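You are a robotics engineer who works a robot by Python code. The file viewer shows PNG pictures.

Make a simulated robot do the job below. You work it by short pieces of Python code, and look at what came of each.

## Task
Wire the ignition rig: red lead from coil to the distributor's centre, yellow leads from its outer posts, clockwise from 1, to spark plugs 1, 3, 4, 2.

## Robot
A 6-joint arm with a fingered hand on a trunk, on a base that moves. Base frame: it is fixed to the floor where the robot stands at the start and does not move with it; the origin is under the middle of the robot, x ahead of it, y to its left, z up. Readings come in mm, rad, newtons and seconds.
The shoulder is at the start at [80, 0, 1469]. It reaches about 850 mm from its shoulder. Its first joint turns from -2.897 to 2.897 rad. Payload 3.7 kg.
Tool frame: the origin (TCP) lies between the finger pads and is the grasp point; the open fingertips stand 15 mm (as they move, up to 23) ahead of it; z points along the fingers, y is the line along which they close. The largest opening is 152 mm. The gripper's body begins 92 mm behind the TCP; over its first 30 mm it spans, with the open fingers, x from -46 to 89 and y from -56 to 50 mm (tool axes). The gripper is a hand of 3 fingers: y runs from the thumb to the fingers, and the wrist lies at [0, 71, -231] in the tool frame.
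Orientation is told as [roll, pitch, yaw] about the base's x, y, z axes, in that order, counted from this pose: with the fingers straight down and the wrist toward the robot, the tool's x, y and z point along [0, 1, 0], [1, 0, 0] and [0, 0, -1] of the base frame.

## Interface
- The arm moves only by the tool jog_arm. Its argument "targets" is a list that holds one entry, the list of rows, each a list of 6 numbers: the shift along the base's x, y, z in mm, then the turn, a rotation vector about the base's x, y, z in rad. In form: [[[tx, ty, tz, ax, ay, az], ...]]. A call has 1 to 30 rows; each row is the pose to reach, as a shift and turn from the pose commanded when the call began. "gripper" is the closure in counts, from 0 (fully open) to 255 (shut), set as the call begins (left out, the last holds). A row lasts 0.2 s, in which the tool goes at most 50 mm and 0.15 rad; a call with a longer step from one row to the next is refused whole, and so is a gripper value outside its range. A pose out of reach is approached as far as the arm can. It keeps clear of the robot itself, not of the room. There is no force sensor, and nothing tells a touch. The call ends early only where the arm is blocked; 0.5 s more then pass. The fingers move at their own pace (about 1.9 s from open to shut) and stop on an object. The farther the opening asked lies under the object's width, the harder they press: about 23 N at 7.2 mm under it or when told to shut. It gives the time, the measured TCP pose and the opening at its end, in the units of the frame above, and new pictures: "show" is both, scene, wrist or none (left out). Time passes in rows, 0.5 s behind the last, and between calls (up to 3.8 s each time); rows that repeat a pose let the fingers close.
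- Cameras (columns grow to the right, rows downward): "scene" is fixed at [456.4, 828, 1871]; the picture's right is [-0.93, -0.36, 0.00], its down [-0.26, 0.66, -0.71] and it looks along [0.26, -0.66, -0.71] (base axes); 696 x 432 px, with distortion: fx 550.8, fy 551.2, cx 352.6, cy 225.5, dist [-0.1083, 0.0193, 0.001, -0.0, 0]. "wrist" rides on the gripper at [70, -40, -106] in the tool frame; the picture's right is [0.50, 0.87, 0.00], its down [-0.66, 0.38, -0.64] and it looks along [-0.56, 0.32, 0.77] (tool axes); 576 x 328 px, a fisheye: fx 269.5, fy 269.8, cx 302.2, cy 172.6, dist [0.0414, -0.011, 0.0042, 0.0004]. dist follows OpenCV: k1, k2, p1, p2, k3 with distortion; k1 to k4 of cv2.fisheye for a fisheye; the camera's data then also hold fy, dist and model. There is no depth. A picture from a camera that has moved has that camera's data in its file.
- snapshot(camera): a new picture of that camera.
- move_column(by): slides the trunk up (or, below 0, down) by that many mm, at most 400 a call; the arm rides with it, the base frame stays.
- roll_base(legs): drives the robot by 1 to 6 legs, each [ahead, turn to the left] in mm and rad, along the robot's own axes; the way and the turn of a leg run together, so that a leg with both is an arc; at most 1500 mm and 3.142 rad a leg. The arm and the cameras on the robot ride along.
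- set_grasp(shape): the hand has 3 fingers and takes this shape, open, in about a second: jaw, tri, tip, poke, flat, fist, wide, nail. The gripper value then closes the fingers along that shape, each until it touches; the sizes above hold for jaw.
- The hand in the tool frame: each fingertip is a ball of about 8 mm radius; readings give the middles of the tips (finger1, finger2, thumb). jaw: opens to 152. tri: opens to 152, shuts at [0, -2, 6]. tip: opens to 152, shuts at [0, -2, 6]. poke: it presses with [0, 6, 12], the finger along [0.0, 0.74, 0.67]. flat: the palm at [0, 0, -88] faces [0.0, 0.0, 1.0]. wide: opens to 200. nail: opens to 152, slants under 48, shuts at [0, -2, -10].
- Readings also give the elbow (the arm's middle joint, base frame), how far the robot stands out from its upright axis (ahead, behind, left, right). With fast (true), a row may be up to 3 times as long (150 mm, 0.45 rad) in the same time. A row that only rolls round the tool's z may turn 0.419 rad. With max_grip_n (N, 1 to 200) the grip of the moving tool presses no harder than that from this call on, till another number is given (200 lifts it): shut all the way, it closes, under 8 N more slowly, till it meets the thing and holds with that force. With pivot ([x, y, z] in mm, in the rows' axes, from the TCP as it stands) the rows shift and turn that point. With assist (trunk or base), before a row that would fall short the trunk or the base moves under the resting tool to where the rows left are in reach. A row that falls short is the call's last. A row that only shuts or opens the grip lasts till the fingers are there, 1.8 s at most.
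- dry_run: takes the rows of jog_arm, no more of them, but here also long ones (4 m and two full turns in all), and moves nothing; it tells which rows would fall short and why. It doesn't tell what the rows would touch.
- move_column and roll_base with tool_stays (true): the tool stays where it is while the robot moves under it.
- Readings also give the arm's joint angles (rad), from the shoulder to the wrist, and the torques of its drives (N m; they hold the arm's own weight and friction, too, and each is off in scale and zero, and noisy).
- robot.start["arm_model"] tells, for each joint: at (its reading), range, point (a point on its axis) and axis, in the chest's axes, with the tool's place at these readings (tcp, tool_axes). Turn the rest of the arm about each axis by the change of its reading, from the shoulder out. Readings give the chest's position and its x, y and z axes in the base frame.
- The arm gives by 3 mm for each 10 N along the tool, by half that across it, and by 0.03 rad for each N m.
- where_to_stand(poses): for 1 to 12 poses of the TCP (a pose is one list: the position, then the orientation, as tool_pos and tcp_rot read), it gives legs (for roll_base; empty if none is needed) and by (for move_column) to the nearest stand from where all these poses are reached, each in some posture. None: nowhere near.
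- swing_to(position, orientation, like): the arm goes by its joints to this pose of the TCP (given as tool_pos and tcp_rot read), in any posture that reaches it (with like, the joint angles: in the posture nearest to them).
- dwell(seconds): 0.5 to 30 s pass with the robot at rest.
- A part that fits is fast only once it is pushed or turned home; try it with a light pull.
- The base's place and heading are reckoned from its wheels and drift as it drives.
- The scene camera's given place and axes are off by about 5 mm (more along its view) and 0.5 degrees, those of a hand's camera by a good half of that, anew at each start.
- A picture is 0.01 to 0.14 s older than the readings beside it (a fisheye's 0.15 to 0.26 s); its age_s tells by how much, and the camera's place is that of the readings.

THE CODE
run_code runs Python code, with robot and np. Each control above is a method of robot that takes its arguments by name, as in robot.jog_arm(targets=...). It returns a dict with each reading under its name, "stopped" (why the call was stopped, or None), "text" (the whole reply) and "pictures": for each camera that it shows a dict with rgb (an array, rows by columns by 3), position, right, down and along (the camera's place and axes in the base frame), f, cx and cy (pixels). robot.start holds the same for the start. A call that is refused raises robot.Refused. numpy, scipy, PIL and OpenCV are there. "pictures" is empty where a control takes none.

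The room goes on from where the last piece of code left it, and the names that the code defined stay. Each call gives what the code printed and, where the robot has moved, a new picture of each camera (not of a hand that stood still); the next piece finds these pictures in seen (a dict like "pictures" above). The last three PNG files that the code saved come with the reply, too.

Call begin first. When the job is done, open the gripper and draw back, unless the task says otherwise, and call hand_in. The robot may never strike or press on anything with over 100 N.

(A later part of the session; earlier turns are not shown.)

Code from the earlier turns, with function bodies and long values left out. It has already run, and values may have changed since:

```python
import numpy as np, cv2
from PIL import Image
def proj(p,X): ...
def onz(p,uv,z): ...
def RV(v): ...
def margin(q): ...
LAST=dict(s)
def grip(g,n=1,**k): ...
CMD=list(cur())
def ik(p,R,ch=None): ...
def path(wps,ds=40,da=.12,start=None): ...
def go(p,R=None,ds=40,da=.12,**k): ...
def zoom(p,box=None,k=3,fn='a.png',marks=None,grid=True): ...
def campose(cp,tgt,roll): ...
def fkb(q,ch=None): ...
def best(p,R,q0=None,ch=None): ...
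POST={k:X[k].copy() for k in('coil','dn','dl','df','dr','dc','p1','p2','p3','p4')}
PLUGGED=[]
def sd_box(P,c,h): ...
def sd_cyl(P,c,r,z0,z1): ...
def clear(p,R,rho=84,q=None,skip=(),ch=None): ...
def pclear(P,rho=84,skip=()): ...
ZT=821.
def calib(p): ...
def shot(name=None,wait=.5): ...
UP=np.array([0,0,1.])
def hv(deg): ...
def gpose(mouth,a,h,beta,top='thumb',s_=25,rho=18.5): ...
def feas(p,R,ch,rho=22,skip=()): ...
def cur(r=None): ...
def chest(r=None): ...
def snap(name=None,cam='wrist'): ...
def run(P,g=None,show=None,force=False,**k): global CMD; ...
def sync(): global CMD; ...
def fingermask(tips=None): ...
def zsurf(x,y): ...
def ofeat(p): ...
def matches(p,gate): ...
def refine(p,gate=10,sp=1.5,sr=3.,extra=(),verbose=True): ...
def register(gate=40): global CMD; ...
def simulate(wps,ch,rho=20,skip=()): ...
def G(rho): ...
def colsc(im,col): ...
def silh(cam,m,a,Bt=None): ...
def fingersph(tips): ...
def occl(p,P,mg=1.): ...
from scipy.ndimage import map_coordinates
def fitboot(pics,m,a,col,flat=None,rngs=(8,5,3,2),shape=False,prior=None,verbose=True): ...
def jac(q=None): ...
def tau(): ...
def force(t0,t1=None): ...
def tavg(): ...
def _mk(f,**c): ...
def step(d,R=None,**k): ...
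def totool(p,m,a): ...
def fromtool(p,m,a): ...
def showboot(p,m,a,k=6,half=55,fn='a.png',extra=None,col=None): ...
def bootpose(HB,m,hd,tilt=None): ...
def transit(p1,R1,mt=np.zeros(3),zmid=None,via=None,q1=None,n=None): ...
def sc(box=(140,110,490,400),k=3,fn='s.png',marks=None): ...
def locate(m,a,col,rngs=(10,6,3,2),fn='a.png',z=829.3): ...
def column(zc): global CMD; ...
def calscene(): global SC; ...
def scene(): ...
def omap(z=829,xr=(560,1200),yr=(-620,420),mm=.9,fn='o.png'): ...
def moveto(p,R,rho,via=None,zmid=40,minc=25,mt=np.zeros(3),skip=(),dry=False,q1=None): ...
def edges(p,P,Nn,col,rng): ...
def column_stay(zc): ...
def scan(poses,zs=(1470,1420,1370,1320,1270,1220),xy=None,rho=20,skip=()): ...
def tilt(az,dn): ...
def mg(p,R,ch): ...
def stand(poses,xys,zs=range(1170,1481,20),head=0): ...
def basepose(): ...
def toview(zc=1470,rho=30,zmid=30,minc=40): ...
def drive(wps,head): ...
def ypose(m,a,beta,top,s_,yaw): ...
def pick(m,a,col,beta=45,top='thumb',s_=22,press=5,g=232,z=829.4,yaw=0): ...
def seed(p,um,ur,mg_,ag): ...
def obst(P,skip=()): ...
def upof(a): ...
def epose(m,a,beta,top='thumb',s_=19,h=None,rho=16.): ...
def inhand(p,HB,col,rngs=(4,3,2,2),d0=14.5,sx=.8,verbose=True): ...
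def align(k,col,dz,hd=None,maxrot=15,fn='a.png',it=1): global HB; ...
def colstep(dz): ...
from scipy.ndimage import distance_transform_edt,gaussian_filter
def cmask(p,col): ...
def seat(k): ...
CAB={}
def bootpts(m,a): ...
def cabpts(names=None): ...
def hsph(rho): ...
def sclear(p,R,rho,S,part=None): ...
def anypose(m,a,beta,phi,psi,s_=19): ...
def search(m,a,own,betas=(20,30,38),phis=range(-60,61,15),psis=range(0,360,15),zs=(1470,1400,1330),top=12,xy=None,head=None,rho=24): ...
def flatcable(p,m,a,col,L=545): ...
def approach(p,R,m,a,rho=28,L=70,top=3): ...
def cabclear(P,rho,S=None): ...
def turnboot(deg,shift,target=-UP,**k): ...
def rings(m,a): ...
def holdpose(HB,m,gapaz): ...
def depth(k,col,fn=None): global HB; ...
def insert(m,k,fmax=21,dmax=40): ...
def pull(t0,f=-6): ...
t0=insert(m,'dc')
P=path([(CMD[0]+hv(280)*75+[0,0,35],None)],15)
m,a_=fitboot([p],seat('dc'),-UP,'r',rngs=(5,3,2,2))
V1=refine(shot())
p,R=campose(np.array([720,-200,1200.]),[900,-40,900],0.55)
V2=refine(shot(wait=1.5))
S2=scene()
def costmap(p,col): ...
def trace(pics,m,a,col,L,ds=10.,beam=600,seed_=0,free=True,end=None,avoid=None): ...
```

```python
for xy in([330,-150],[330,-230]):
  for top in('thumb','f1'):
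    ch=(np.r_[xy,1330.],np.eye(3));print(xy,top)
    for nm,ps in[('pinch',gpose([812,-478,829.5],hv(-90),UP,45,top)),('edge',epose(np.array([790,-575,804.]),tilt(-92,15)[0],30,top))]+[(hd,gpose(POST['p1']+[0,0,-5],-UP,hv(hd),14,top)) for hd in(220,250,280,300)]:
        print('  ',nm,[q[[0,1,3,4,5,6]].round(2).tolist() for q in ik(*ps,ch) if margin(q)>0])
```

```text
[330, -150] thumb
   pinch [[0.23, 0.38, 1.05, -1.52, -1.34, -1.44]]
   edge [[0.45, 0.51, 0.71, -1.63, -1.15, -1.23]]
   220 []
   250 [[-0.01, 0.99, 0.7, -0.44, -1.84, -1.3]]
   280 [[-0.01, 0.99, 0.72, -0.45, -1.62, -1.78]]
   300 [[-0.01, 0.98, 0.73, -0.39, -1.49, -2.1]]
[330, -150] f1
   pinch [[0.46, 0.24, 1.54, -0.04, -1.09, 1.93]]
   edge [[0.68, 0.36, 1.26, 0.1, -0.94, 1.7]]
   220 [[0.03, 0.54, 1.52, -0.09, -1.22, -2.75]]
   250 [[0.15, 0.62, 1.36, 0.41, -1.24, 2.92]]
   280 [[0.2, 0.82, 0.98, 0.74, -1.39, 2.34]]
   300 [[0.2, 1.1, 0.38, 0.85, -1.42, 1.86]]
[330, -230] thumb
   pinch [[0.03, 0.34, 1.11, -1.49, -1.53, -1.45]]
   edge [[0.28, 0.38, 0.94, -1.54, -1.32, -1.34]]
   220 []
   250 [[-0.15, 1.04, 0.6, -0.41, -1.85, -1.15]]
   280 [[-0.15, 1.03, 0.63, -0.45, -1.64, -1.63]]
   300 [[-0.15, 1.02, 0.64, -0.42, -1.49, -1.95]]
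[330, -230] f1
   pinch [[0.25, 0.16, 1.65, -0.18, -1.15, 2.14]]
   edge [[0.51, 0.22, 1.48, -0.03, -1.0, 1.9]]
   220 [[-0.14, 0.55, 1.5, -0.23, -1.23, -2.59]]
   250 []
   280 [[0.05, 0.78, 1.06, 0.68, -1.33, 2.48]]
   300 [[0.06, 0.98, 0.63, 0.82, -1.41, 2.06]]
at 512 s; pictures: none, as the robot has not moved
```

```python
grip(G(28));QT=np.array([0.3,-0.3,0,2.3,0.75,-0.9,1.55]);P=moveto(*fkb(QT),28,zmid=10,q1=QT,dry=True);print(cabclear(P,28).min());run(P)
drive([(330,-170)],0.0);register();register(10);print(basepose())
column(1330)
gp,gR=gpose([812,-478,829.5],hv(-90),UP,45,'f1',22);P=moveto(gp+[0,0,28],gR,28,via=[[790,-400,930]],zmid=0,dry=True);print(cabclear(P,28,cabpts(['red'])).min())
```

```text
moveto 16 (np.float64(0.26), np.float64(0.07), (np.float64(157.0), 'dc'))
123.0
base [ 325.97 -174.91   -0.07]
register n 201 dtheta 0.5 shift [-2.24  5.92  0.  ]
register n 233 dtheta 0.2 shift [-0.1   0.01  0.  ]
(np.float64(323.6462953969606), np.float64(-169.44414712881988), np.float64(-0.06574154998049499))
moveto 13 (np.float64(0.25), np.float64(0.11), (np.float64(25.1), 'table'))
249.0
at 533 s; pictures: scene, wrist
```

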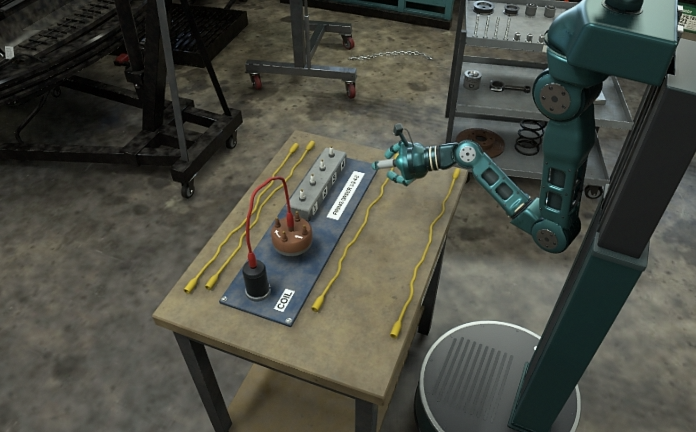

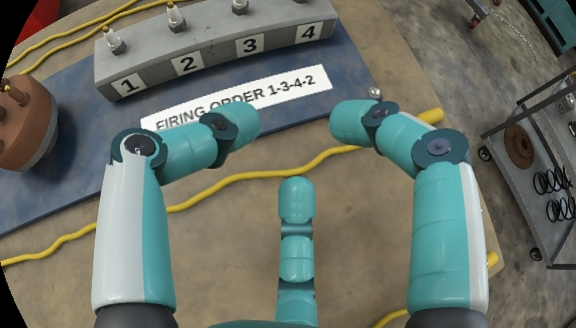

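```python
run(P);m,a_,p=locate([812,-478,829.4],hv(-87),'y')
HB,p=pick(m,a_,'y',top='f1')
step([0,0,6],ds=10);mw=CMD[0]+CMD[1]@HB[0];P=path([(CMD[0]+[795-mw[0],-574-mw[1],0],CMD[1])],15);print(pclear(P,15));run(P);print(LAST['fingertips'])
step([0,0,-11],ds=6);grip(G(34));Pf=shot(wait=1);zoom(Pf,(220,70,400,230),4,'b.png');print(fromtool(Pf,*HB))
```

```text
refine n 5 d [-0.57 -0.57  1.19  0.07  0.23  0.55] res 0.46 tcp shift [-0.57 -0.6   1.2 ]
boot [ 813.89 -478.54  829.3 ] [ 0.06 -1.   -0.  ] az -86.8 n [35] res 0.1 
refine n 2 d [ 0.36 -1.1   0.32 -0.55 -0.17 -0.22] res 0.07 tcp shift [ 0.36 -1.14  0.34]
boot [ 813.8  -478.35  829.4 ] [ 0.05 -1.   -0.  ] az -87.1 n [35] res 0.1 
off [0.49 1.28 2.65]
press [-0.63  1.99  8.4 ] cmd-want [ 0.   0.  -0.5]
20.3 [[6.6, 3.7, 1.3], [-13.8, 8.6, 5.5], [0.6, -14.6, 5.6]] [-0.34 -1.33  5.66]
(np.float64(0.9), np.float64(0.04), (np.float64(4.5), 'table'))
[[10.7, 6.8, 5.2], [-11.6, 7.4, 4.6], [-0.1, -15.2, 4.6]]
(array([ 794.6 , -572.28,  821.04]), array([ 0.07, -1.  , -0.01]))
at 548 s; pictures: scene, wrist, a.png, b.png
```

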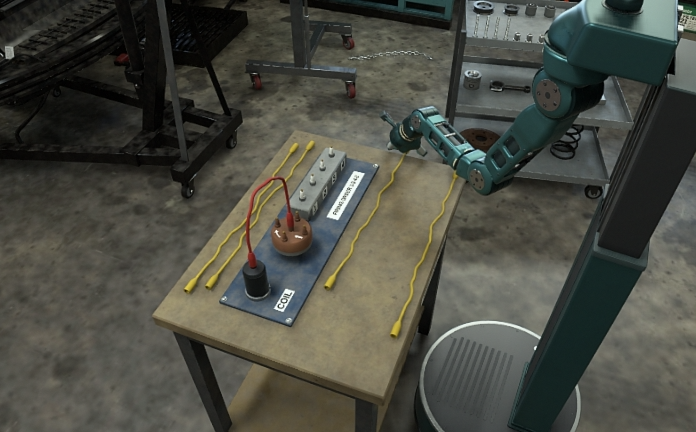

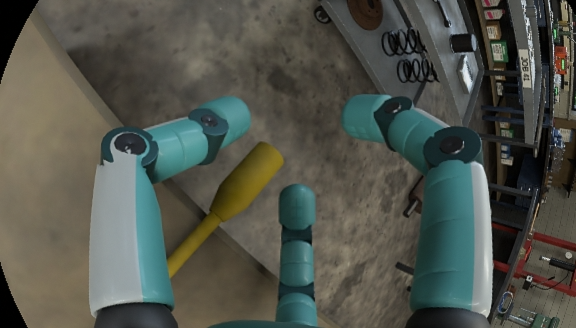

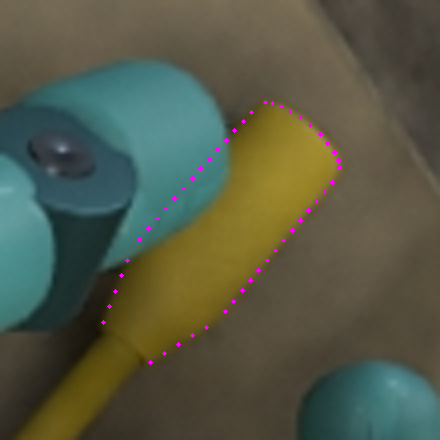

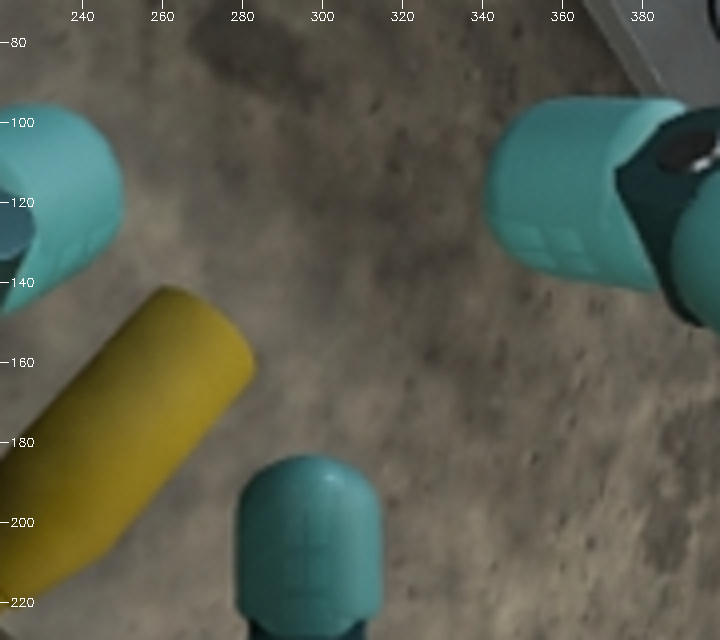

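```python
m,a_=seed(Pf,(270,155),(214,217),[795,-540,820],tilt(-88,8)[0]);m,a_=fitboot([Pf],m,a_,'y',rngs=(6,4,3,2,2));showboot(Pf,m,a_,k=4);omap();print(Pf['T'][0],CMD[0])
```

```text
boot [ 796.58 -546.91  817.8 ] [-0.01 -0.99 -0.15] az -90.7 n [49] res 0.08 
[ 793.47 -552.83  832.35] [ 793.85 -554.53  832.04]
at 548 s; pictures: a.png, o.png
```

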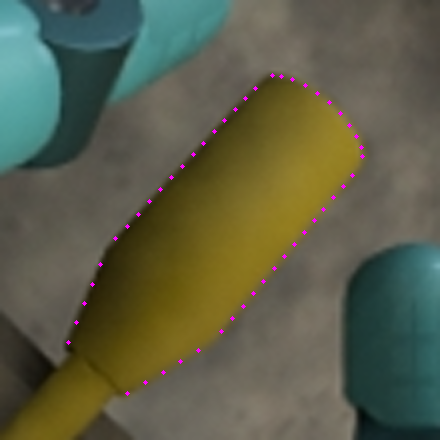

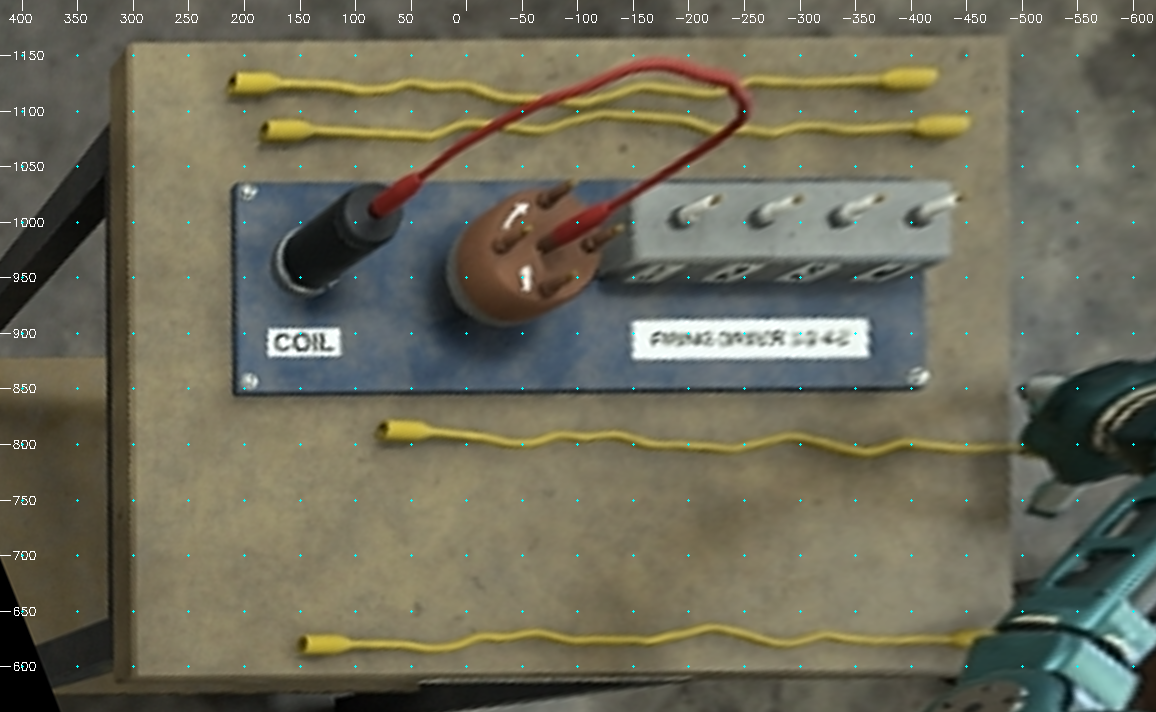

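```python
for be in(30,35,40): gp,gR=epose(m,a_,be,'f1');print(be,clear(gp,gR,22),clear(gp,gR,16))
def edgegrip(m,a,col,beta,top,s_=20,g=238):
    global HB
    p=shot();off=p['T'][0]-CMD[0];gp,gR=epose(m,a,beta,top,s_)
    go(gp+[0,0,20]-off,gR,g=G(23),ds=15);p=shot(wait=.7);m,a=fitboot([p],m,a,col,rngs=(6,4,3,2,2));off=p['T'][0]-CMD[0];gp,gR=epose(m,a,beta,top,s_)
    go(gp+[0,0,10]-off,gR);t0=tau();go(gp+[0,0,4]-off,gR);F1=force(t0)
    if F1[2]<6: go(gp-off,gR)
    p=shot(wait=.6);print('F',F1,force(t0));m,a=fitboot([p],m,a,col,rngs=(6,4,3,2,2));gp,gR=epose(m,a,beta,top,s_);e=gp-p['T'][0];print('resid',e)
    if np.abs(e).max()>4.5: zoom(p,(220,70,400,230),4,'b.png');raise Exception('off')
    step(e);h0=(p['T'][1].T@(m-gp),p['T'][1].T@a);grip(g);p=shot(wait=1);print(LAST['finger_gap'],LAST['fingertips'],force(t0))
    a1_=h0[1]+np.array([0,0,1.]);a1_/=np.linalg.norm(a1_);HB=inhand(p,(np.array([0,0,5.])+a1_*s_,a1_),col,rngs=(8,6,4,3,2,2))
    showboot(p,*fromtool(p,*HB),col=col,k=5);return p
p=edgegrip(m,a_,'y',37,'f1')
```

```text
30 (np.float64(-8.5), 'table') (np.float64(-7.7), 'table')
35 (np.float64(-4.5), 'table') (np.float64(-3.9), 'table')
40 (np.float64(-1.8), 'table') (np.float64(0.0), 'table')
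boot [ 797.28 -547.12  818.01] [-0.   -0.99 -0.12] az -90.1 n [37] res 0.06 
F [-3.43  2.58  9.64] [-3.08  2.4  10.51]
boot [ 797.84 -547.48  818.68] [ 0.02 -1.   -0.09] az -88.8 n [43] res 0.14 
resid [-0.7  -0.58 -9.54]
Traceback (most recent call last):
  File "code90", line 14, in <module>
    p=edgegrip(m,a_,'y',37,'f1')
  File "code90", line 10, in edgegrip
    if np.abs(e).max()>4.5: zoom(p,(220,70,400,230),4,'b.png');raise Exception('off')
                                                               ^^^^^^^^^^^^^^^^^^^^^^
Exception: off
at 551 s; pictures: scene, wrist, b.png
```

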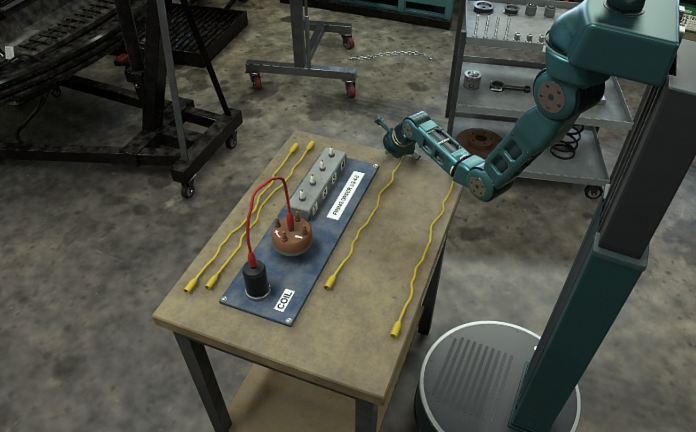

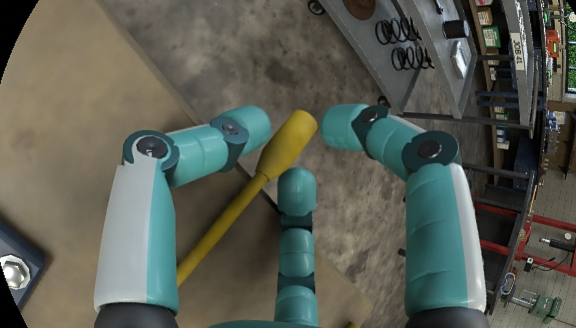

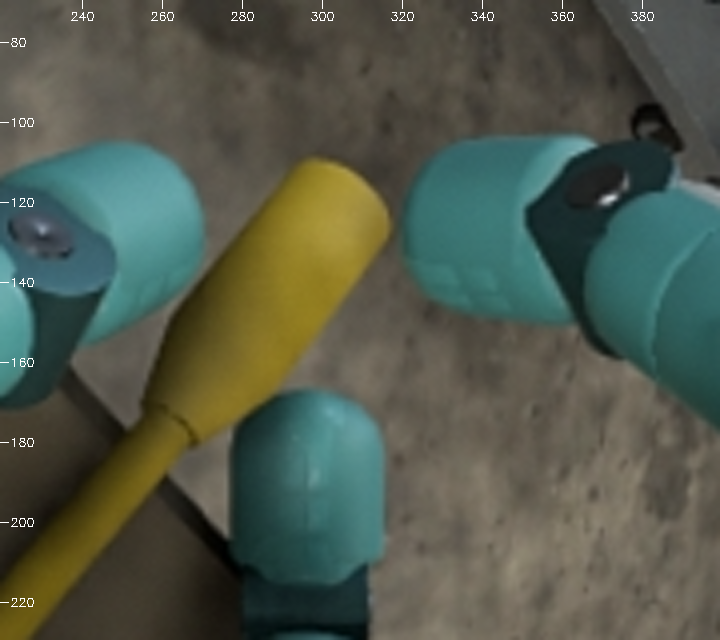

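```python
step([0,0,10]);p=shot();m,a_=fitboot([p],m,a_,'y',rngs=(6,4,3,2,2));off=p['T'][0]-CMD[0]
print('edge',onz(Pf,[(70,50),(100,93),(240,247),(268,272)],821))
gp,gR=gpose(m,a_,upof(a_),50,'f1',20);gp=gp+[0,0,-1.5];print(clear(gp,gR,22))
go(gp+[0,0,9]-off,gR,ds=10);t0=tau();go(gp+[0,0,3]-off,gR);F1=force(t0);print(F1)
if F1[2]<4: go(gp-off,gR);print(force(t0))
p=shot();m,a_=fitboot([p],m,a_,'y',rngs=(6,4,3,2,2));print(gpose(m,a_,upof(a_),50,'f1',20)[0]-p['T'][0])
grip(231);p=shot(wait=.5);print(LAST['fingertips']);zoom(p,(220,70,400,230),4,'b.png')
```

```text
boot [ 798.33 -547.08  819.04] [ 0.   -0.99 -0.11] az -89.8 n [40] res 0.09 
edge [[ 891.13 -503.87  821.  ]
 [ 869.8  -503.26  821.  ]
 [ 772.73 -502.1   821.  ]
 [ 745.85 -501.95  821.  ]]
(np.float64(8.4), 'table')
[-0.54  0.28  0.86]
[-1.44  0.58  3.4 ]
boot [ 797.79 -546.64  818.43] [-0.03 -0.99 -0.17] az -91.6 n [45] res 0.18 
[-0.19 -0.6   1.03]
[[12.2, 7.1, 5.1], [-14.3, 8.3, 4.6], [-0.3, -16.2, 4.9]]
at 557 s; pictures: scene, wrist, b.png
```

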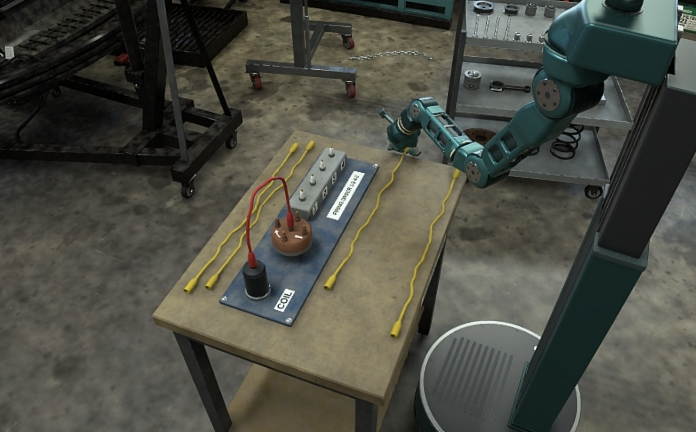

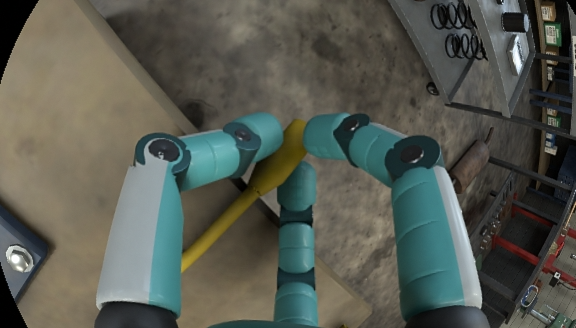

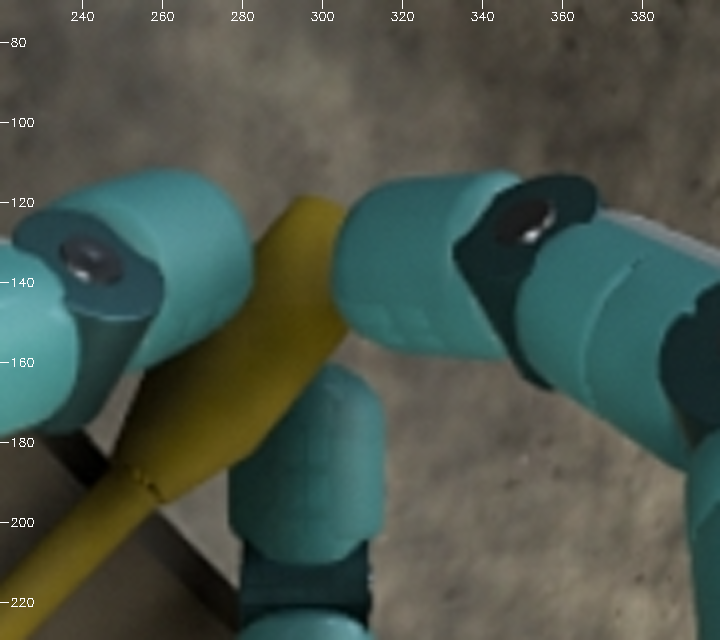

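```python
def obst(P,skip=()):
    o={'table':sd_box(P,[884,-101,ZT-25],[291,402,25]),'plate':sd_box(P,[942,-102,ZT],[95,312,10]),
       'cap':sd_cyl(P,POST['dc'],51,ZT,903.5),'can':sd_cyl(P,POST['coil'],28,ZT,POST['coil'][2]-26),
       'block':sd_box(P,[979,-248,ZT],[30,136,873-ZT])}
    for k,v in POST.items():
        if k in skip: continue
        o[k]=sd_cyl(P,v,8.5 if k in PLUGGED else 6,ZT,v[2]+(22 if k in PLUGGED else 1))
    return {k:v for k,v in o.items() if k not in skip}
step([0,0,4]);step([0,-48,0],ds=8);print(LAST['fingertips']);p=shot();step([0,0,-10],ds=6);grip(G(34));Pf=shot(wait=1)
Image.fromarray(np.hstack([zoom(p,(220,70,400,230),3,None),zoom(Pf,(220,70,400,230),3,None)])).save('b.png')
```

```text
[[12.2, 7.1, 5.1], [-14.3, 8.3, 4.6], [-0.3, -16.2, 4.9]]
at 563 s; pictures: scene, wrist, b.png
```

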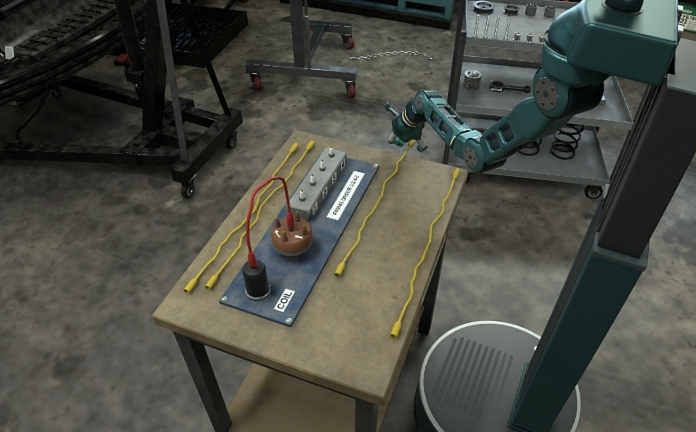

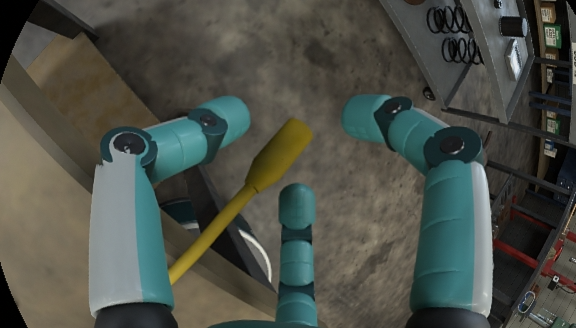

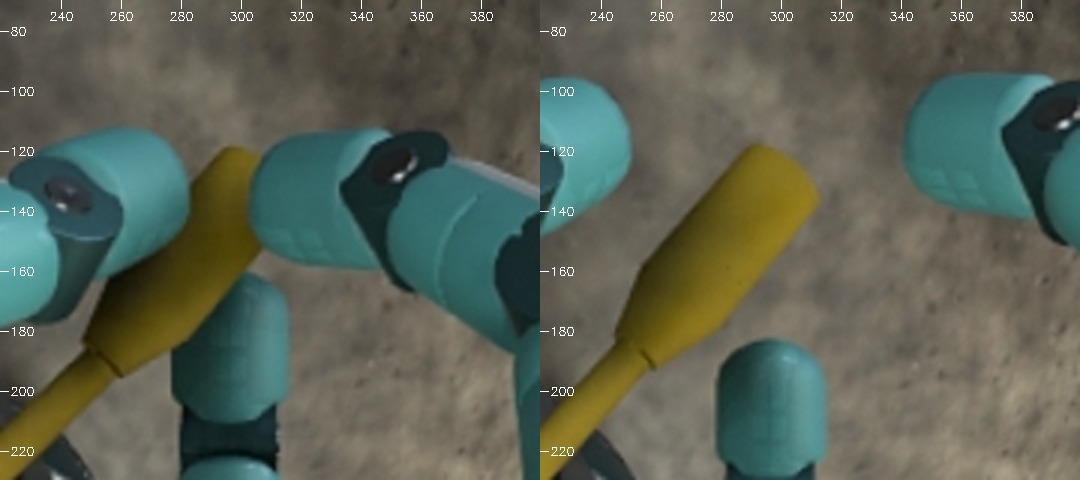

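```python
m,a_=seed(Pf,(300,131),(252,186),[797,-594,808],tilt(-90,16)[0]);m,a_=fitboot([Pf],m,a_,'y',rngs=(6,4,3,2,2))
gp,gR=epose(m,a_,30,'f1');print(clear(gp,gR,22),best(gp,gR))
p=edgegrip(m,a_,'y',30,'f1',s_=21)
step([0,0,60],ds=15);p=shot();HB=inhand(p,HB,'y',rngs=(5,3,2,2));showboot(p,*fromtool(p,*HB),col='y',k=5,fn='b.png')
for gz in(120,150,180,210,225,240):
    ps=[holdpose(HB,POST['p1']+[0,0,dz],gz) for dz in(25,-36)];print(gz,stand(ps,[basepose()[:2]],range(1300,1481,20),basepose()[2])[0][::2],[q[[4,5,6]] for q in ik(*ps[0]) if margin(q)>0])
```

```text
boot [ 799.02 -591.78  806.65] [-0.01 -0.96 -0.27] az -90.4 n [49] res 0.07 
(np.float64(6.2), 'table') [ 0.6   0.38  0.    1.25  0.12 -0.95  1.69]
boot [ 798.71 -592.7   806.22] [ 0.01 -0.97 -0.25] az -89.7 n [38] res 0.07 
F [ 1.02 -1.18 -1.34] [0.22 0.16 0.4 ]
boot [ 799.11 -591.47  807.06] [ 0.04 -0.98 -0.21] az -87.7 n [42] res 0.09 
resid [-1.28  0.04 -2.48]
16.5 [[12.3, 7.0, 5.3], [-11.9, 7.0, 5.3], [0.3, -14.8, 4.8]] [ 0.37 -0.07 -0.18]
inhand m [ 5.83  3.11 23.78] a [0.33 0.19 0.92] beta 22.5 s [14.17 22.2  22.81] d [14.06 13.35 13.83] n 26 world [ 799.17 -589.75  804.42] [ 0.01 -0.93 -0.37]
inhand m [ 5.11  2.94 24.75] a [0.31 0.19 0.93] beta 21.3 s [16.07 22.58 23.49] d [13.46 13.21 13.57] n 23 world [ 799.53 -588.12  861.54] [-0.01 -0.92 -0.39]
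120 (0.69, 1380) [array([-0.72, -1.44, -1.96])]
150 (0.6, 1440) [array([-0.23, -1.22, -2.51])]
180 (0.18, 1460) []
210 (0.45, 1340) [array([ 0.78, -1.35,  2.57])]
225 (0.25, 1300) [array([ 0.9 , -1.44,  2.27])]
240 (-1.0, 1480) []
at 573 s; pictures: scene, wrist, a.png, b.png
```

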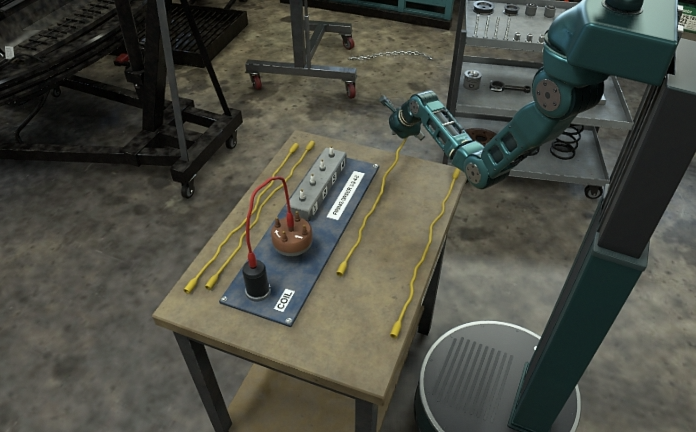

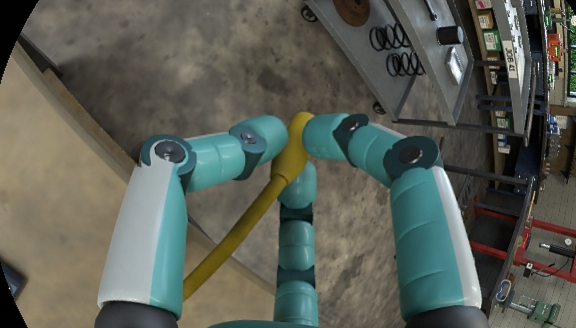

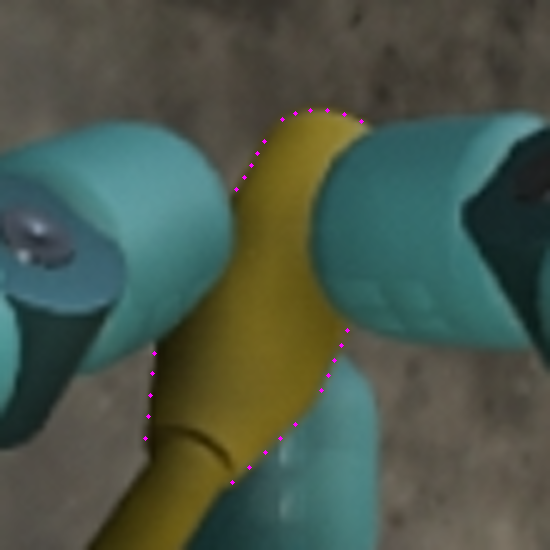

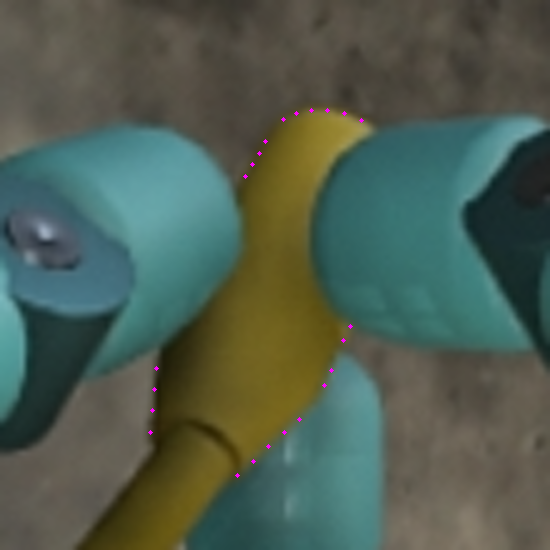

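```python
column(1345)
p2=holdpose(HB,POST['p1']+[0,0,25],213);P=moveto(*p2,14,via=[[860,-490,940],[945,-330,955]],zmid=0,mt=HB[0],dry=True);print(cabclear(P,14,cabpts(['red'])))
k=int(len(P)*.62);run(P[:k]);Prest=P[k:];p=shot();HB=inhand(p,HB,'y',rngs=(6,4,3,2,2));sc()
```

```text
moveto 25 (np.float64(0.46), np.float64(0.07), (np.float64(31.4), 'p1'))
[405. 400. 395. 390. 383. 374. 363. 351. 340. 329. 317. 307. 296. 285. 275. 264. 251. 235. 219. 204. 187. 170. 154. 137. 120.]
inhand m [ 4.56  1.84 26.52] a [0.29 0.14 0.94] beta 19.1 s [17.91 24.96 24.88] d [14.36 12.94 11.42] n 21 world [ 940.59 -338.65  949.35] [ 0.14 -0.4  -0.91]
at 582 s; pictures: scene, wrist, s.png
```

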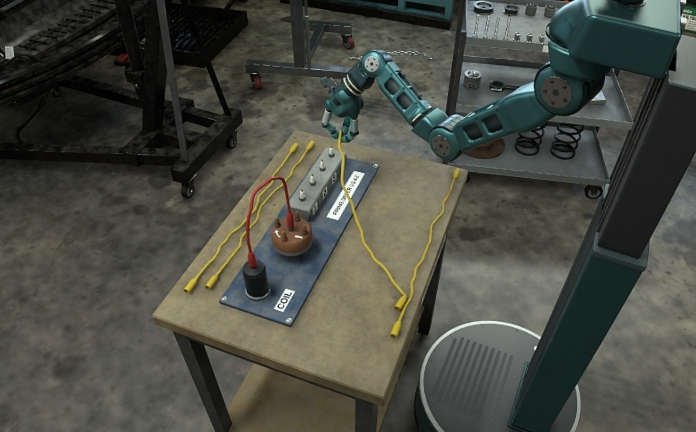

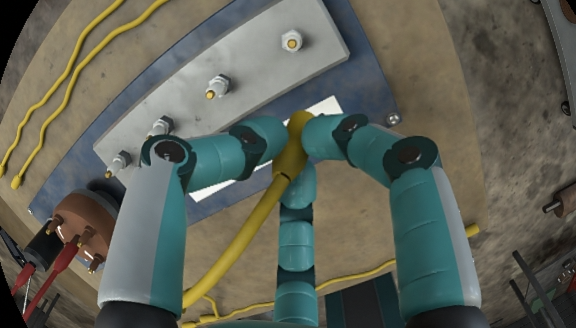

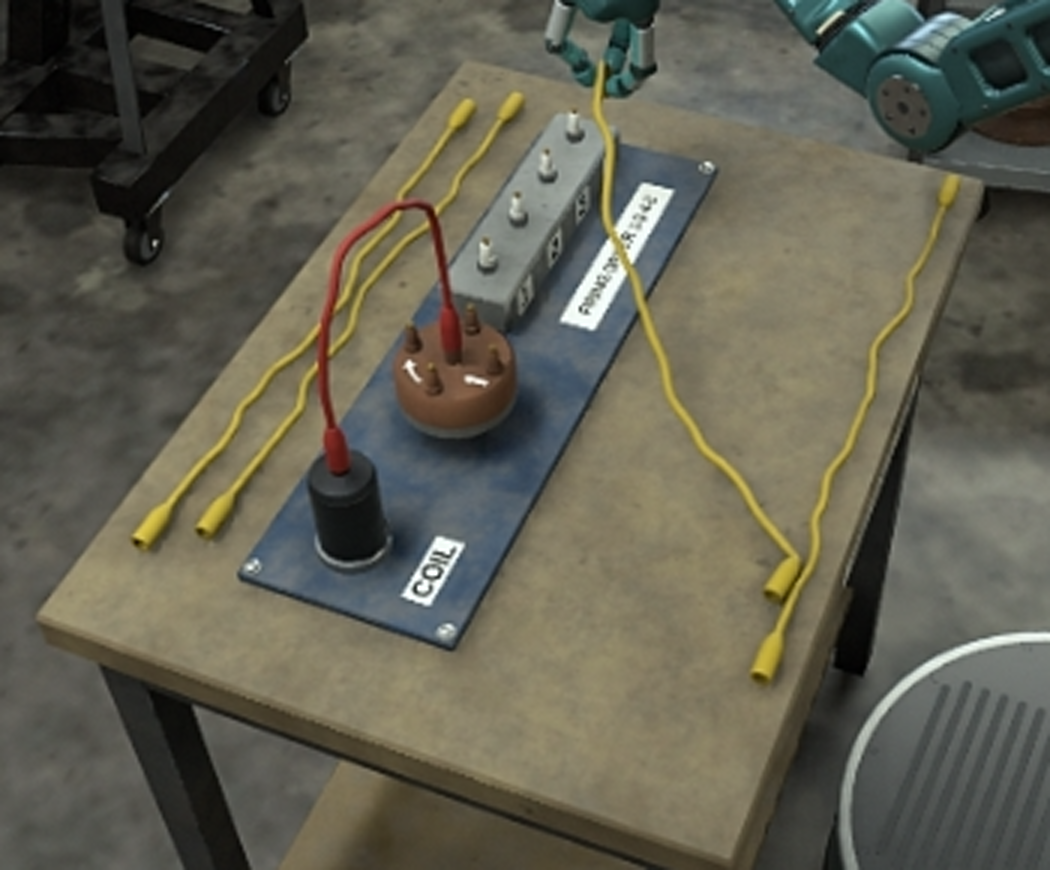

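```python
def yawboot(deg,shift=(0,0,0),**k):
    m=CMD[0]+CMD[1]@HB[0];R1=RV([0,0,np.radians(deg)])@CMD[1];P=path([(m+np.array(shift,float)-R1@HB[0],R1)],15,.08);print(pclear(P,14));return run(P,**k)
def gapaz(R=None): R=CMD[1] if R is None else R;return np.degrees(np.arctan2(R[1,1],R[0,1]))%360
print(gapaz(),LAST['joint angles']);yawboot(-20,(10,0,40));print(gapaz(),LAST['joint angles']);p=omap(xr=(560,1050),yr=(-520,330),mm=1.)
```

```text
211.19762350470063 [0.311, 0.654, 0.0, 1.459, 0.511, -1.515, 2.309]
(np.float64(0.33), np.float64(0.07), (np.float64(70.0), 'p4'))
191.19762350470063 [0.239, 0.712, 0.0, 1.513, 0.244, -1.487, 2.674]
at 584 s; pictures: scene, wrist, o.png
```

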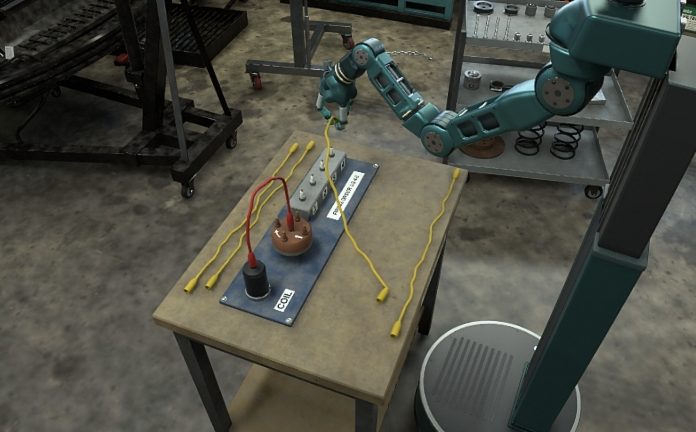

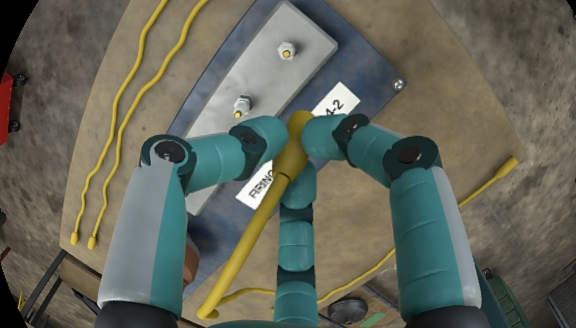

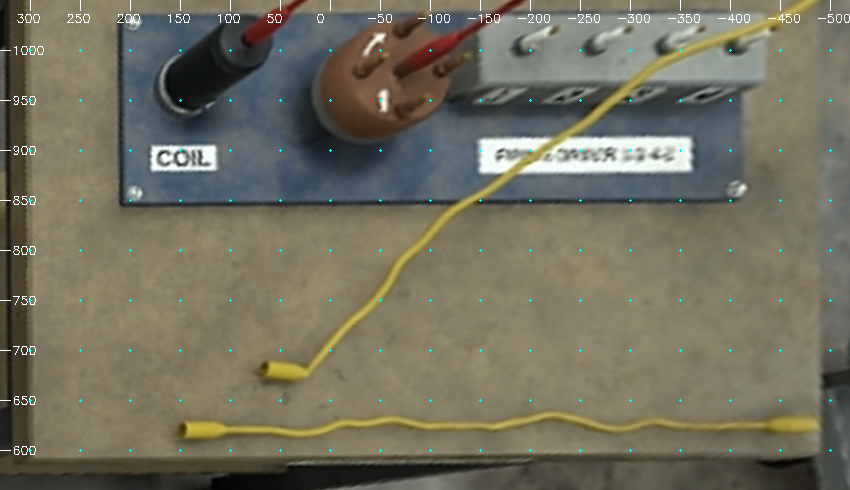

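```python
p2=holdpose(HB,[985,-245,995],185);P=path([p2],15,.08);print(pclear(P,14),best(*p2));run(P);p=omap(xr=(560,1050),yr=(-520,330),mm=1.)
```

```text
(np.float64(0.06), np.float64(0.04), (np.float64(95.4), 'p3')) [ 0.24  0.78  0.    1.34  0.53 -1.38  2.94]
at 586 s; pictures: scene, wrist, o.png
```

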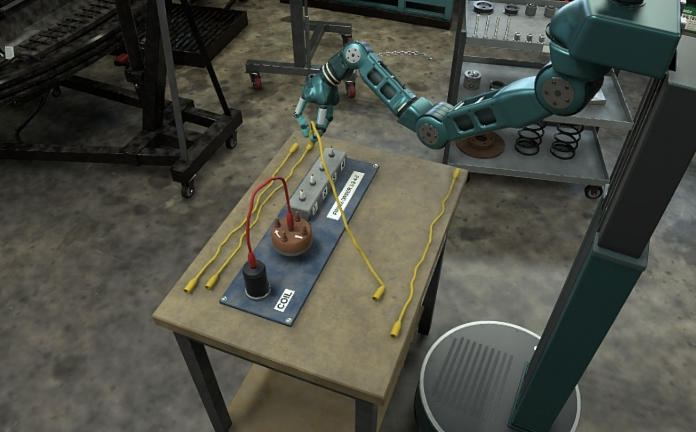

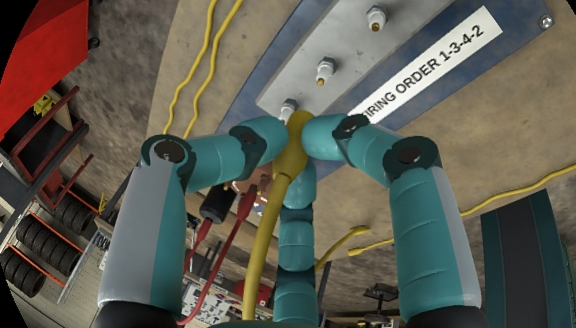

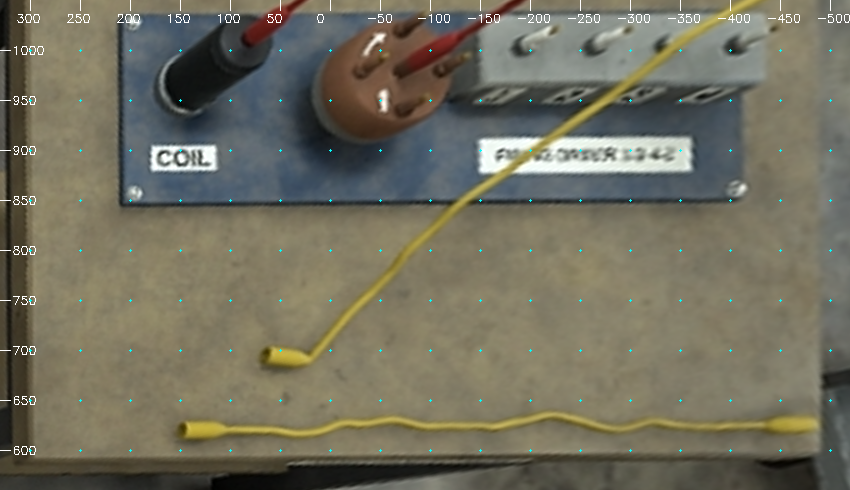

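```python
for gz in(190,193,196,199): print(gz,[q for q in ik(*holdpose(HB,POST['p1']+[0,0,-30],gz))][1:],margin(ik(*holdpose(HB,POST['p1']+[0,0,60],gz))[1]))
p2=holdpose(HB,POST['p1']+[0,0,70],195);P=path([p2],15,.08);print(pclear(P,14),cabclear(P,14,cabpts(['red'])));run(P);p=omap(xr=(560,1050),yr=(-520,330),mm=1.)
```

```text
190 [array([ 0.06,  0.61,  0.  ,  1.2 ,  0.52, -1.08,  2.86])] -0.0025327148744755945
193 [array([ 0.07,  0.63,  0.  ,  1.16,  0.56, -1.09,  2.79])] 0.05271047874146628
196 [array([ 0.08,  0.65,  0.  ,  1.12,  0.61, -1.11,  2.73])] 0.1077587949826988
199 [array([ 0.08,  0.68,  0.  ,  1.08,  0.64, -1.13,  2.66])] 0.16265591585250405
(np.float64(0.06), np.float64(0.03), (np.float64(77.9), 'p1')) [188. 175. 161. 148. 135. 122. 108.]
at 589 s; pictures: scene, wrist, o.png
```

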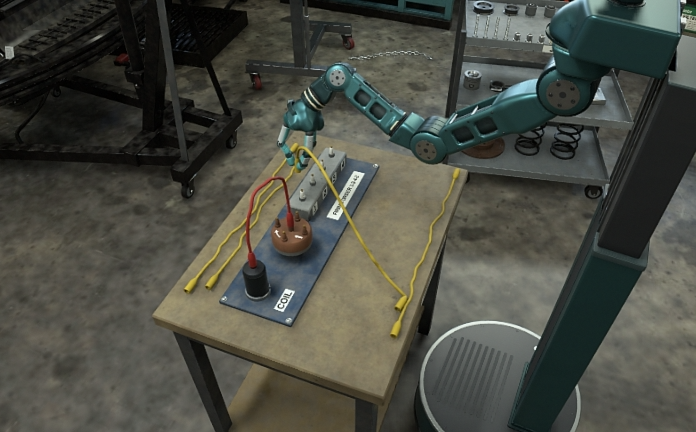

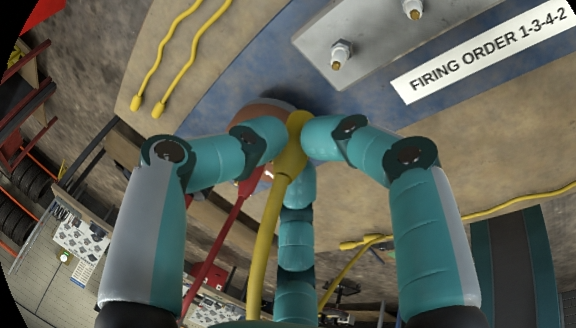

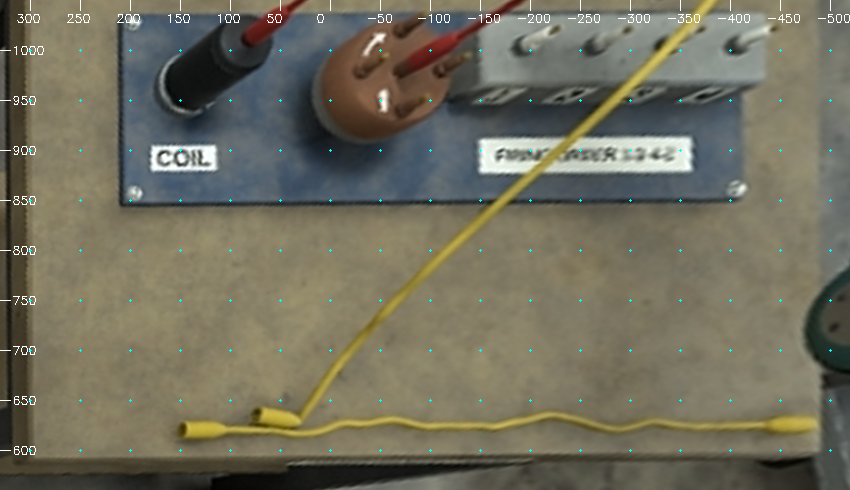

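```python
p2=holdpose(HB,POST['p3']+[0,0,60],198);p3=holdpose(HB,POST['p3']+[0,0,22],198);P=path([p2,p3],15,.08);print(pclear(P,14),best(*holdpose(HB,POST['p3']+[0,0,-25],198)));run(P)
p,m,a_=align('p3','y',12,it=2);p=omap(xr=(560,1050),yr=(-520,330),mm=1.)
```

```text
(np.float64(0.11), np.float64(0.05), (np.float64(30.6), 'p3')) [ 0.33  0.85  0.    0.75  0.8  -1.16  2.36]
refine n 62 d [ 0.2   1.77 -0.96 -0.12  0.4   2.89] res 0.23 tcp shift [-0.08  1.6  -0.95]
inhand m [ 4.15  0.31 26.4 ] a [0.27 0.1  0.96] beta 16.5 s [19.3  23.84 23.98] d [14.12 13.2  12.25] n 23 world [ 981.95 -278.78  927.21] [ 0.04  0.04 -1.  ]
 mouth err [ 2.59  3.51 19.84] tilt 3.1
refine n 67 d [ 0.98  0.82 -0.07  0.84  1.07  4.31] res 0.24 tcp shift [0.54 0.65 0.06]
inhand m [ 4.36  0.4  26.43] a [0.28 0.1  0.96] beta 17.1 s [19.26 24.   24.08] d [14.1  13.15 12.27] n 21 world [ 979.52 -282.71  919.65] [-0.01 -0.01 -1.  ]
 mouth err [ 0.15 -0.43 12.28] tilt 0.6
refine n 57 d [ 0.17  1.32 -1.    0.94  0.99  1.81] res 0.22 tcp shift [-0.06  1.31 -0.87]
inhand m [ 4.57  0.37 26.42] a [0.28 0.1  0.95] beta 17.3 s [19.26 24.11 24.09] d [14.01 13.19 12.28] n 21 world [ 979.18 -283.35  918.12] [ 0.   -0.01 -1.  ]
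 mouth err [-0.18 -1.06 10.76] tilt 0.5 q [ 0.32  0.85  0.    0.9   0.7  -1.28  2.49]
at 600 s; pictures: scene, wrist, a.png, o.png
```

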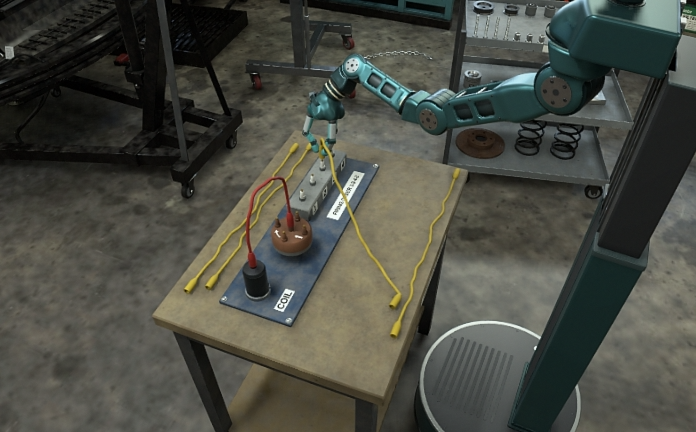

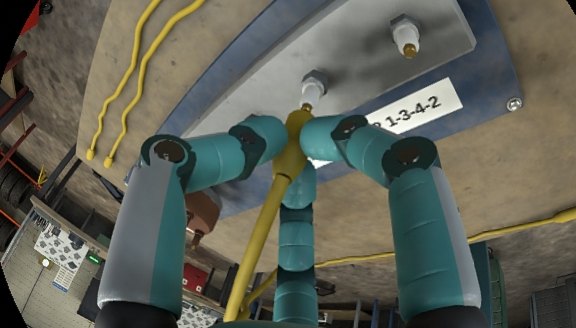

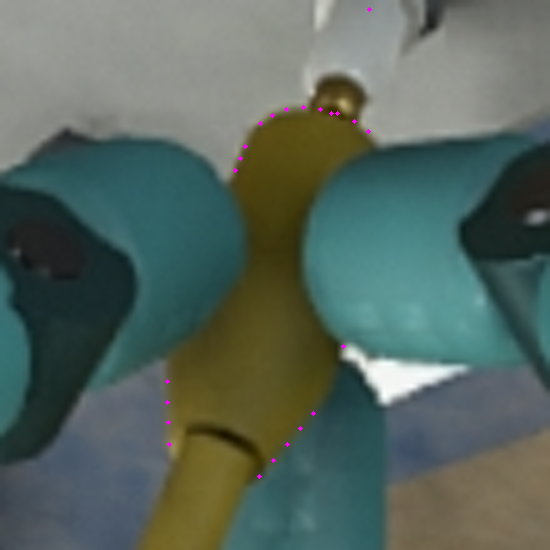

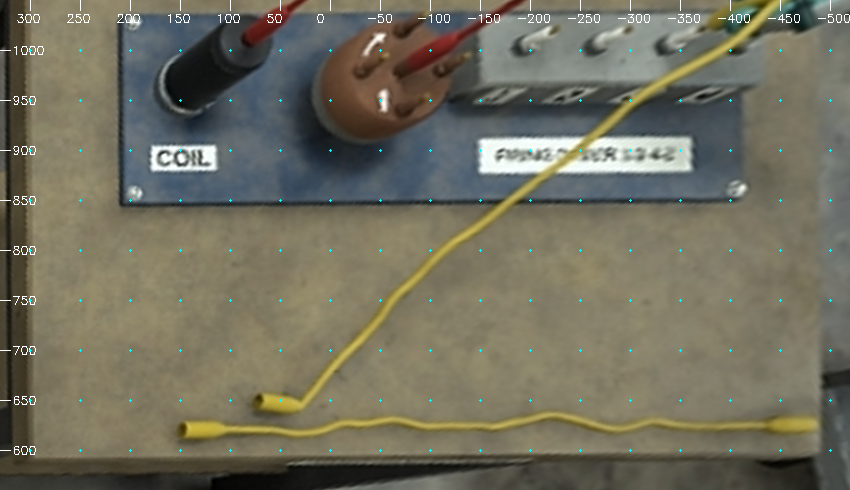

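```python
step([0.2,0.8,0]);d0=m[2]-POST['p3'][2];step([0,0,-(d0-6)],ds=4);t0=tau();step([0,0,-2]);t0=(t0+tau())/2;z0=tavg()[2];log=[]
for i in range(10):
    step([0,0,-3 if i<4 else -2]);F_=force(t0);act=4+tavg()[2]-z0;log.append(f'{act:.1f}:{F_[2]:.0f}({F_[0]:.0f},{F_[1]:.0f})')
    if act<-14 or F_[2]>7: break
print(log);m=depth('p3','y','a.png')
```

```text
['1.7:-0(-0,-0)', '-0.9:-0(0,0)', '-4.4:0(-0,-0)', '-7.2:2(0,-1)', '-7.4:4(1,-2)', '-9.8:4(0,-2)', '-11.3:4(0,-2)', '-12.6:4(1,-2)', '-14.2:6(1,-2)']
inhand m [ 4.39  0.49 26.13] a [0.28 0.11 0.95] beta 17.3 s [18.92 23.66 23.73] d [14.02 13.26 12.72] n 23 world [ 979.   -282.12  893.55] [-0.   -0.01 -1.  ]
 DEPTH [ -0.36   0.17 -13.82] tilt 0.5
at 609 s; pictures: scene, wrist, a.png
```

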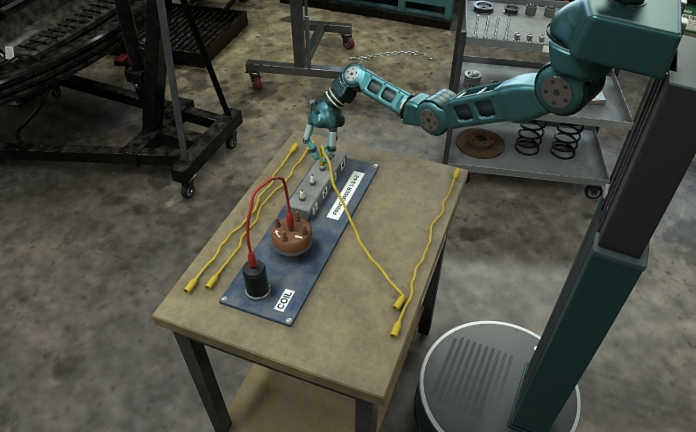

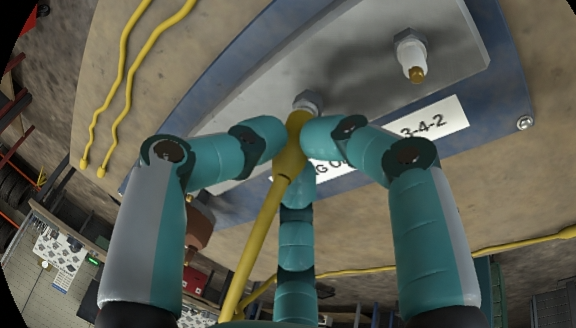

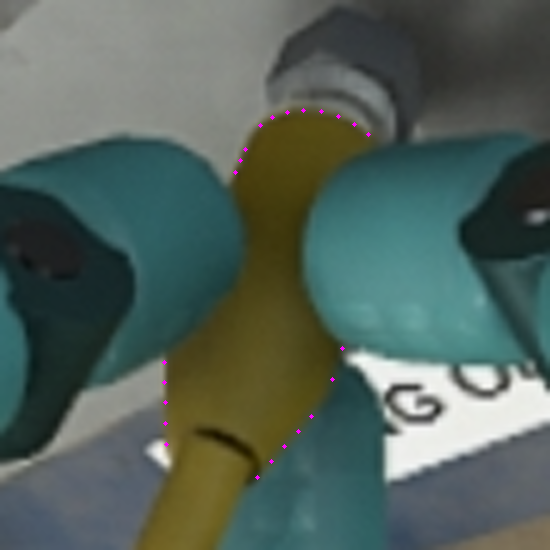

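```python
step([0,0,2.5]);grip(G(30));PLUGGED.append('p3');p=shot();print(fitboot([p],m,-UP,'y',rngs=(5,3,2,2))[0]-POST['p3'])
step([0,0,16]);P=path([(CMD[0]+hv(258)*80+[0,0,25],None)],15);print(pclear(P,30,skip=['p3']));run(P);V1=refine(shot());PARK=fitboot([V1],m,-UP,'y',rngs=(5,3,2,2))[0];print(PARK-POST['p3']);sc((200,80,500,380))
```

```text
boot [ 979.38 -283.57  893.77] [ 0.04 -0.07 -1.  ] az -64.8 n [49] res 0.06 
[  0.02  -1.28 -13.6 ]
(np.float64(0.55), np.float64(0.03), (np.float64(17.6), 'p4'))
refine n 98 d [ 0.76  1.19  0.15 -0.8   0.21  4.75] res 0.23 tcp shift [0.35 0.86 0.1 ]
numpy/_core/fromnumeric.py:3860: RuntimeWarning: Mean of empty slice.
  return _methods._mean(a, axis=axis, dtype=dtype,
numpy/_core/_methods.py:144: RuntimeWarning: invalid value encountered in scalar divide
  ret = ret.dtype.type(ret / rcount)
boot [ 979.   -282.12  893.55] [ 0.  0. -1.] az 0.0 n [0] res nan 
[ -0.36   0.17 -13.82]
at 615 s; pictures: scene, wrist, s.png
```

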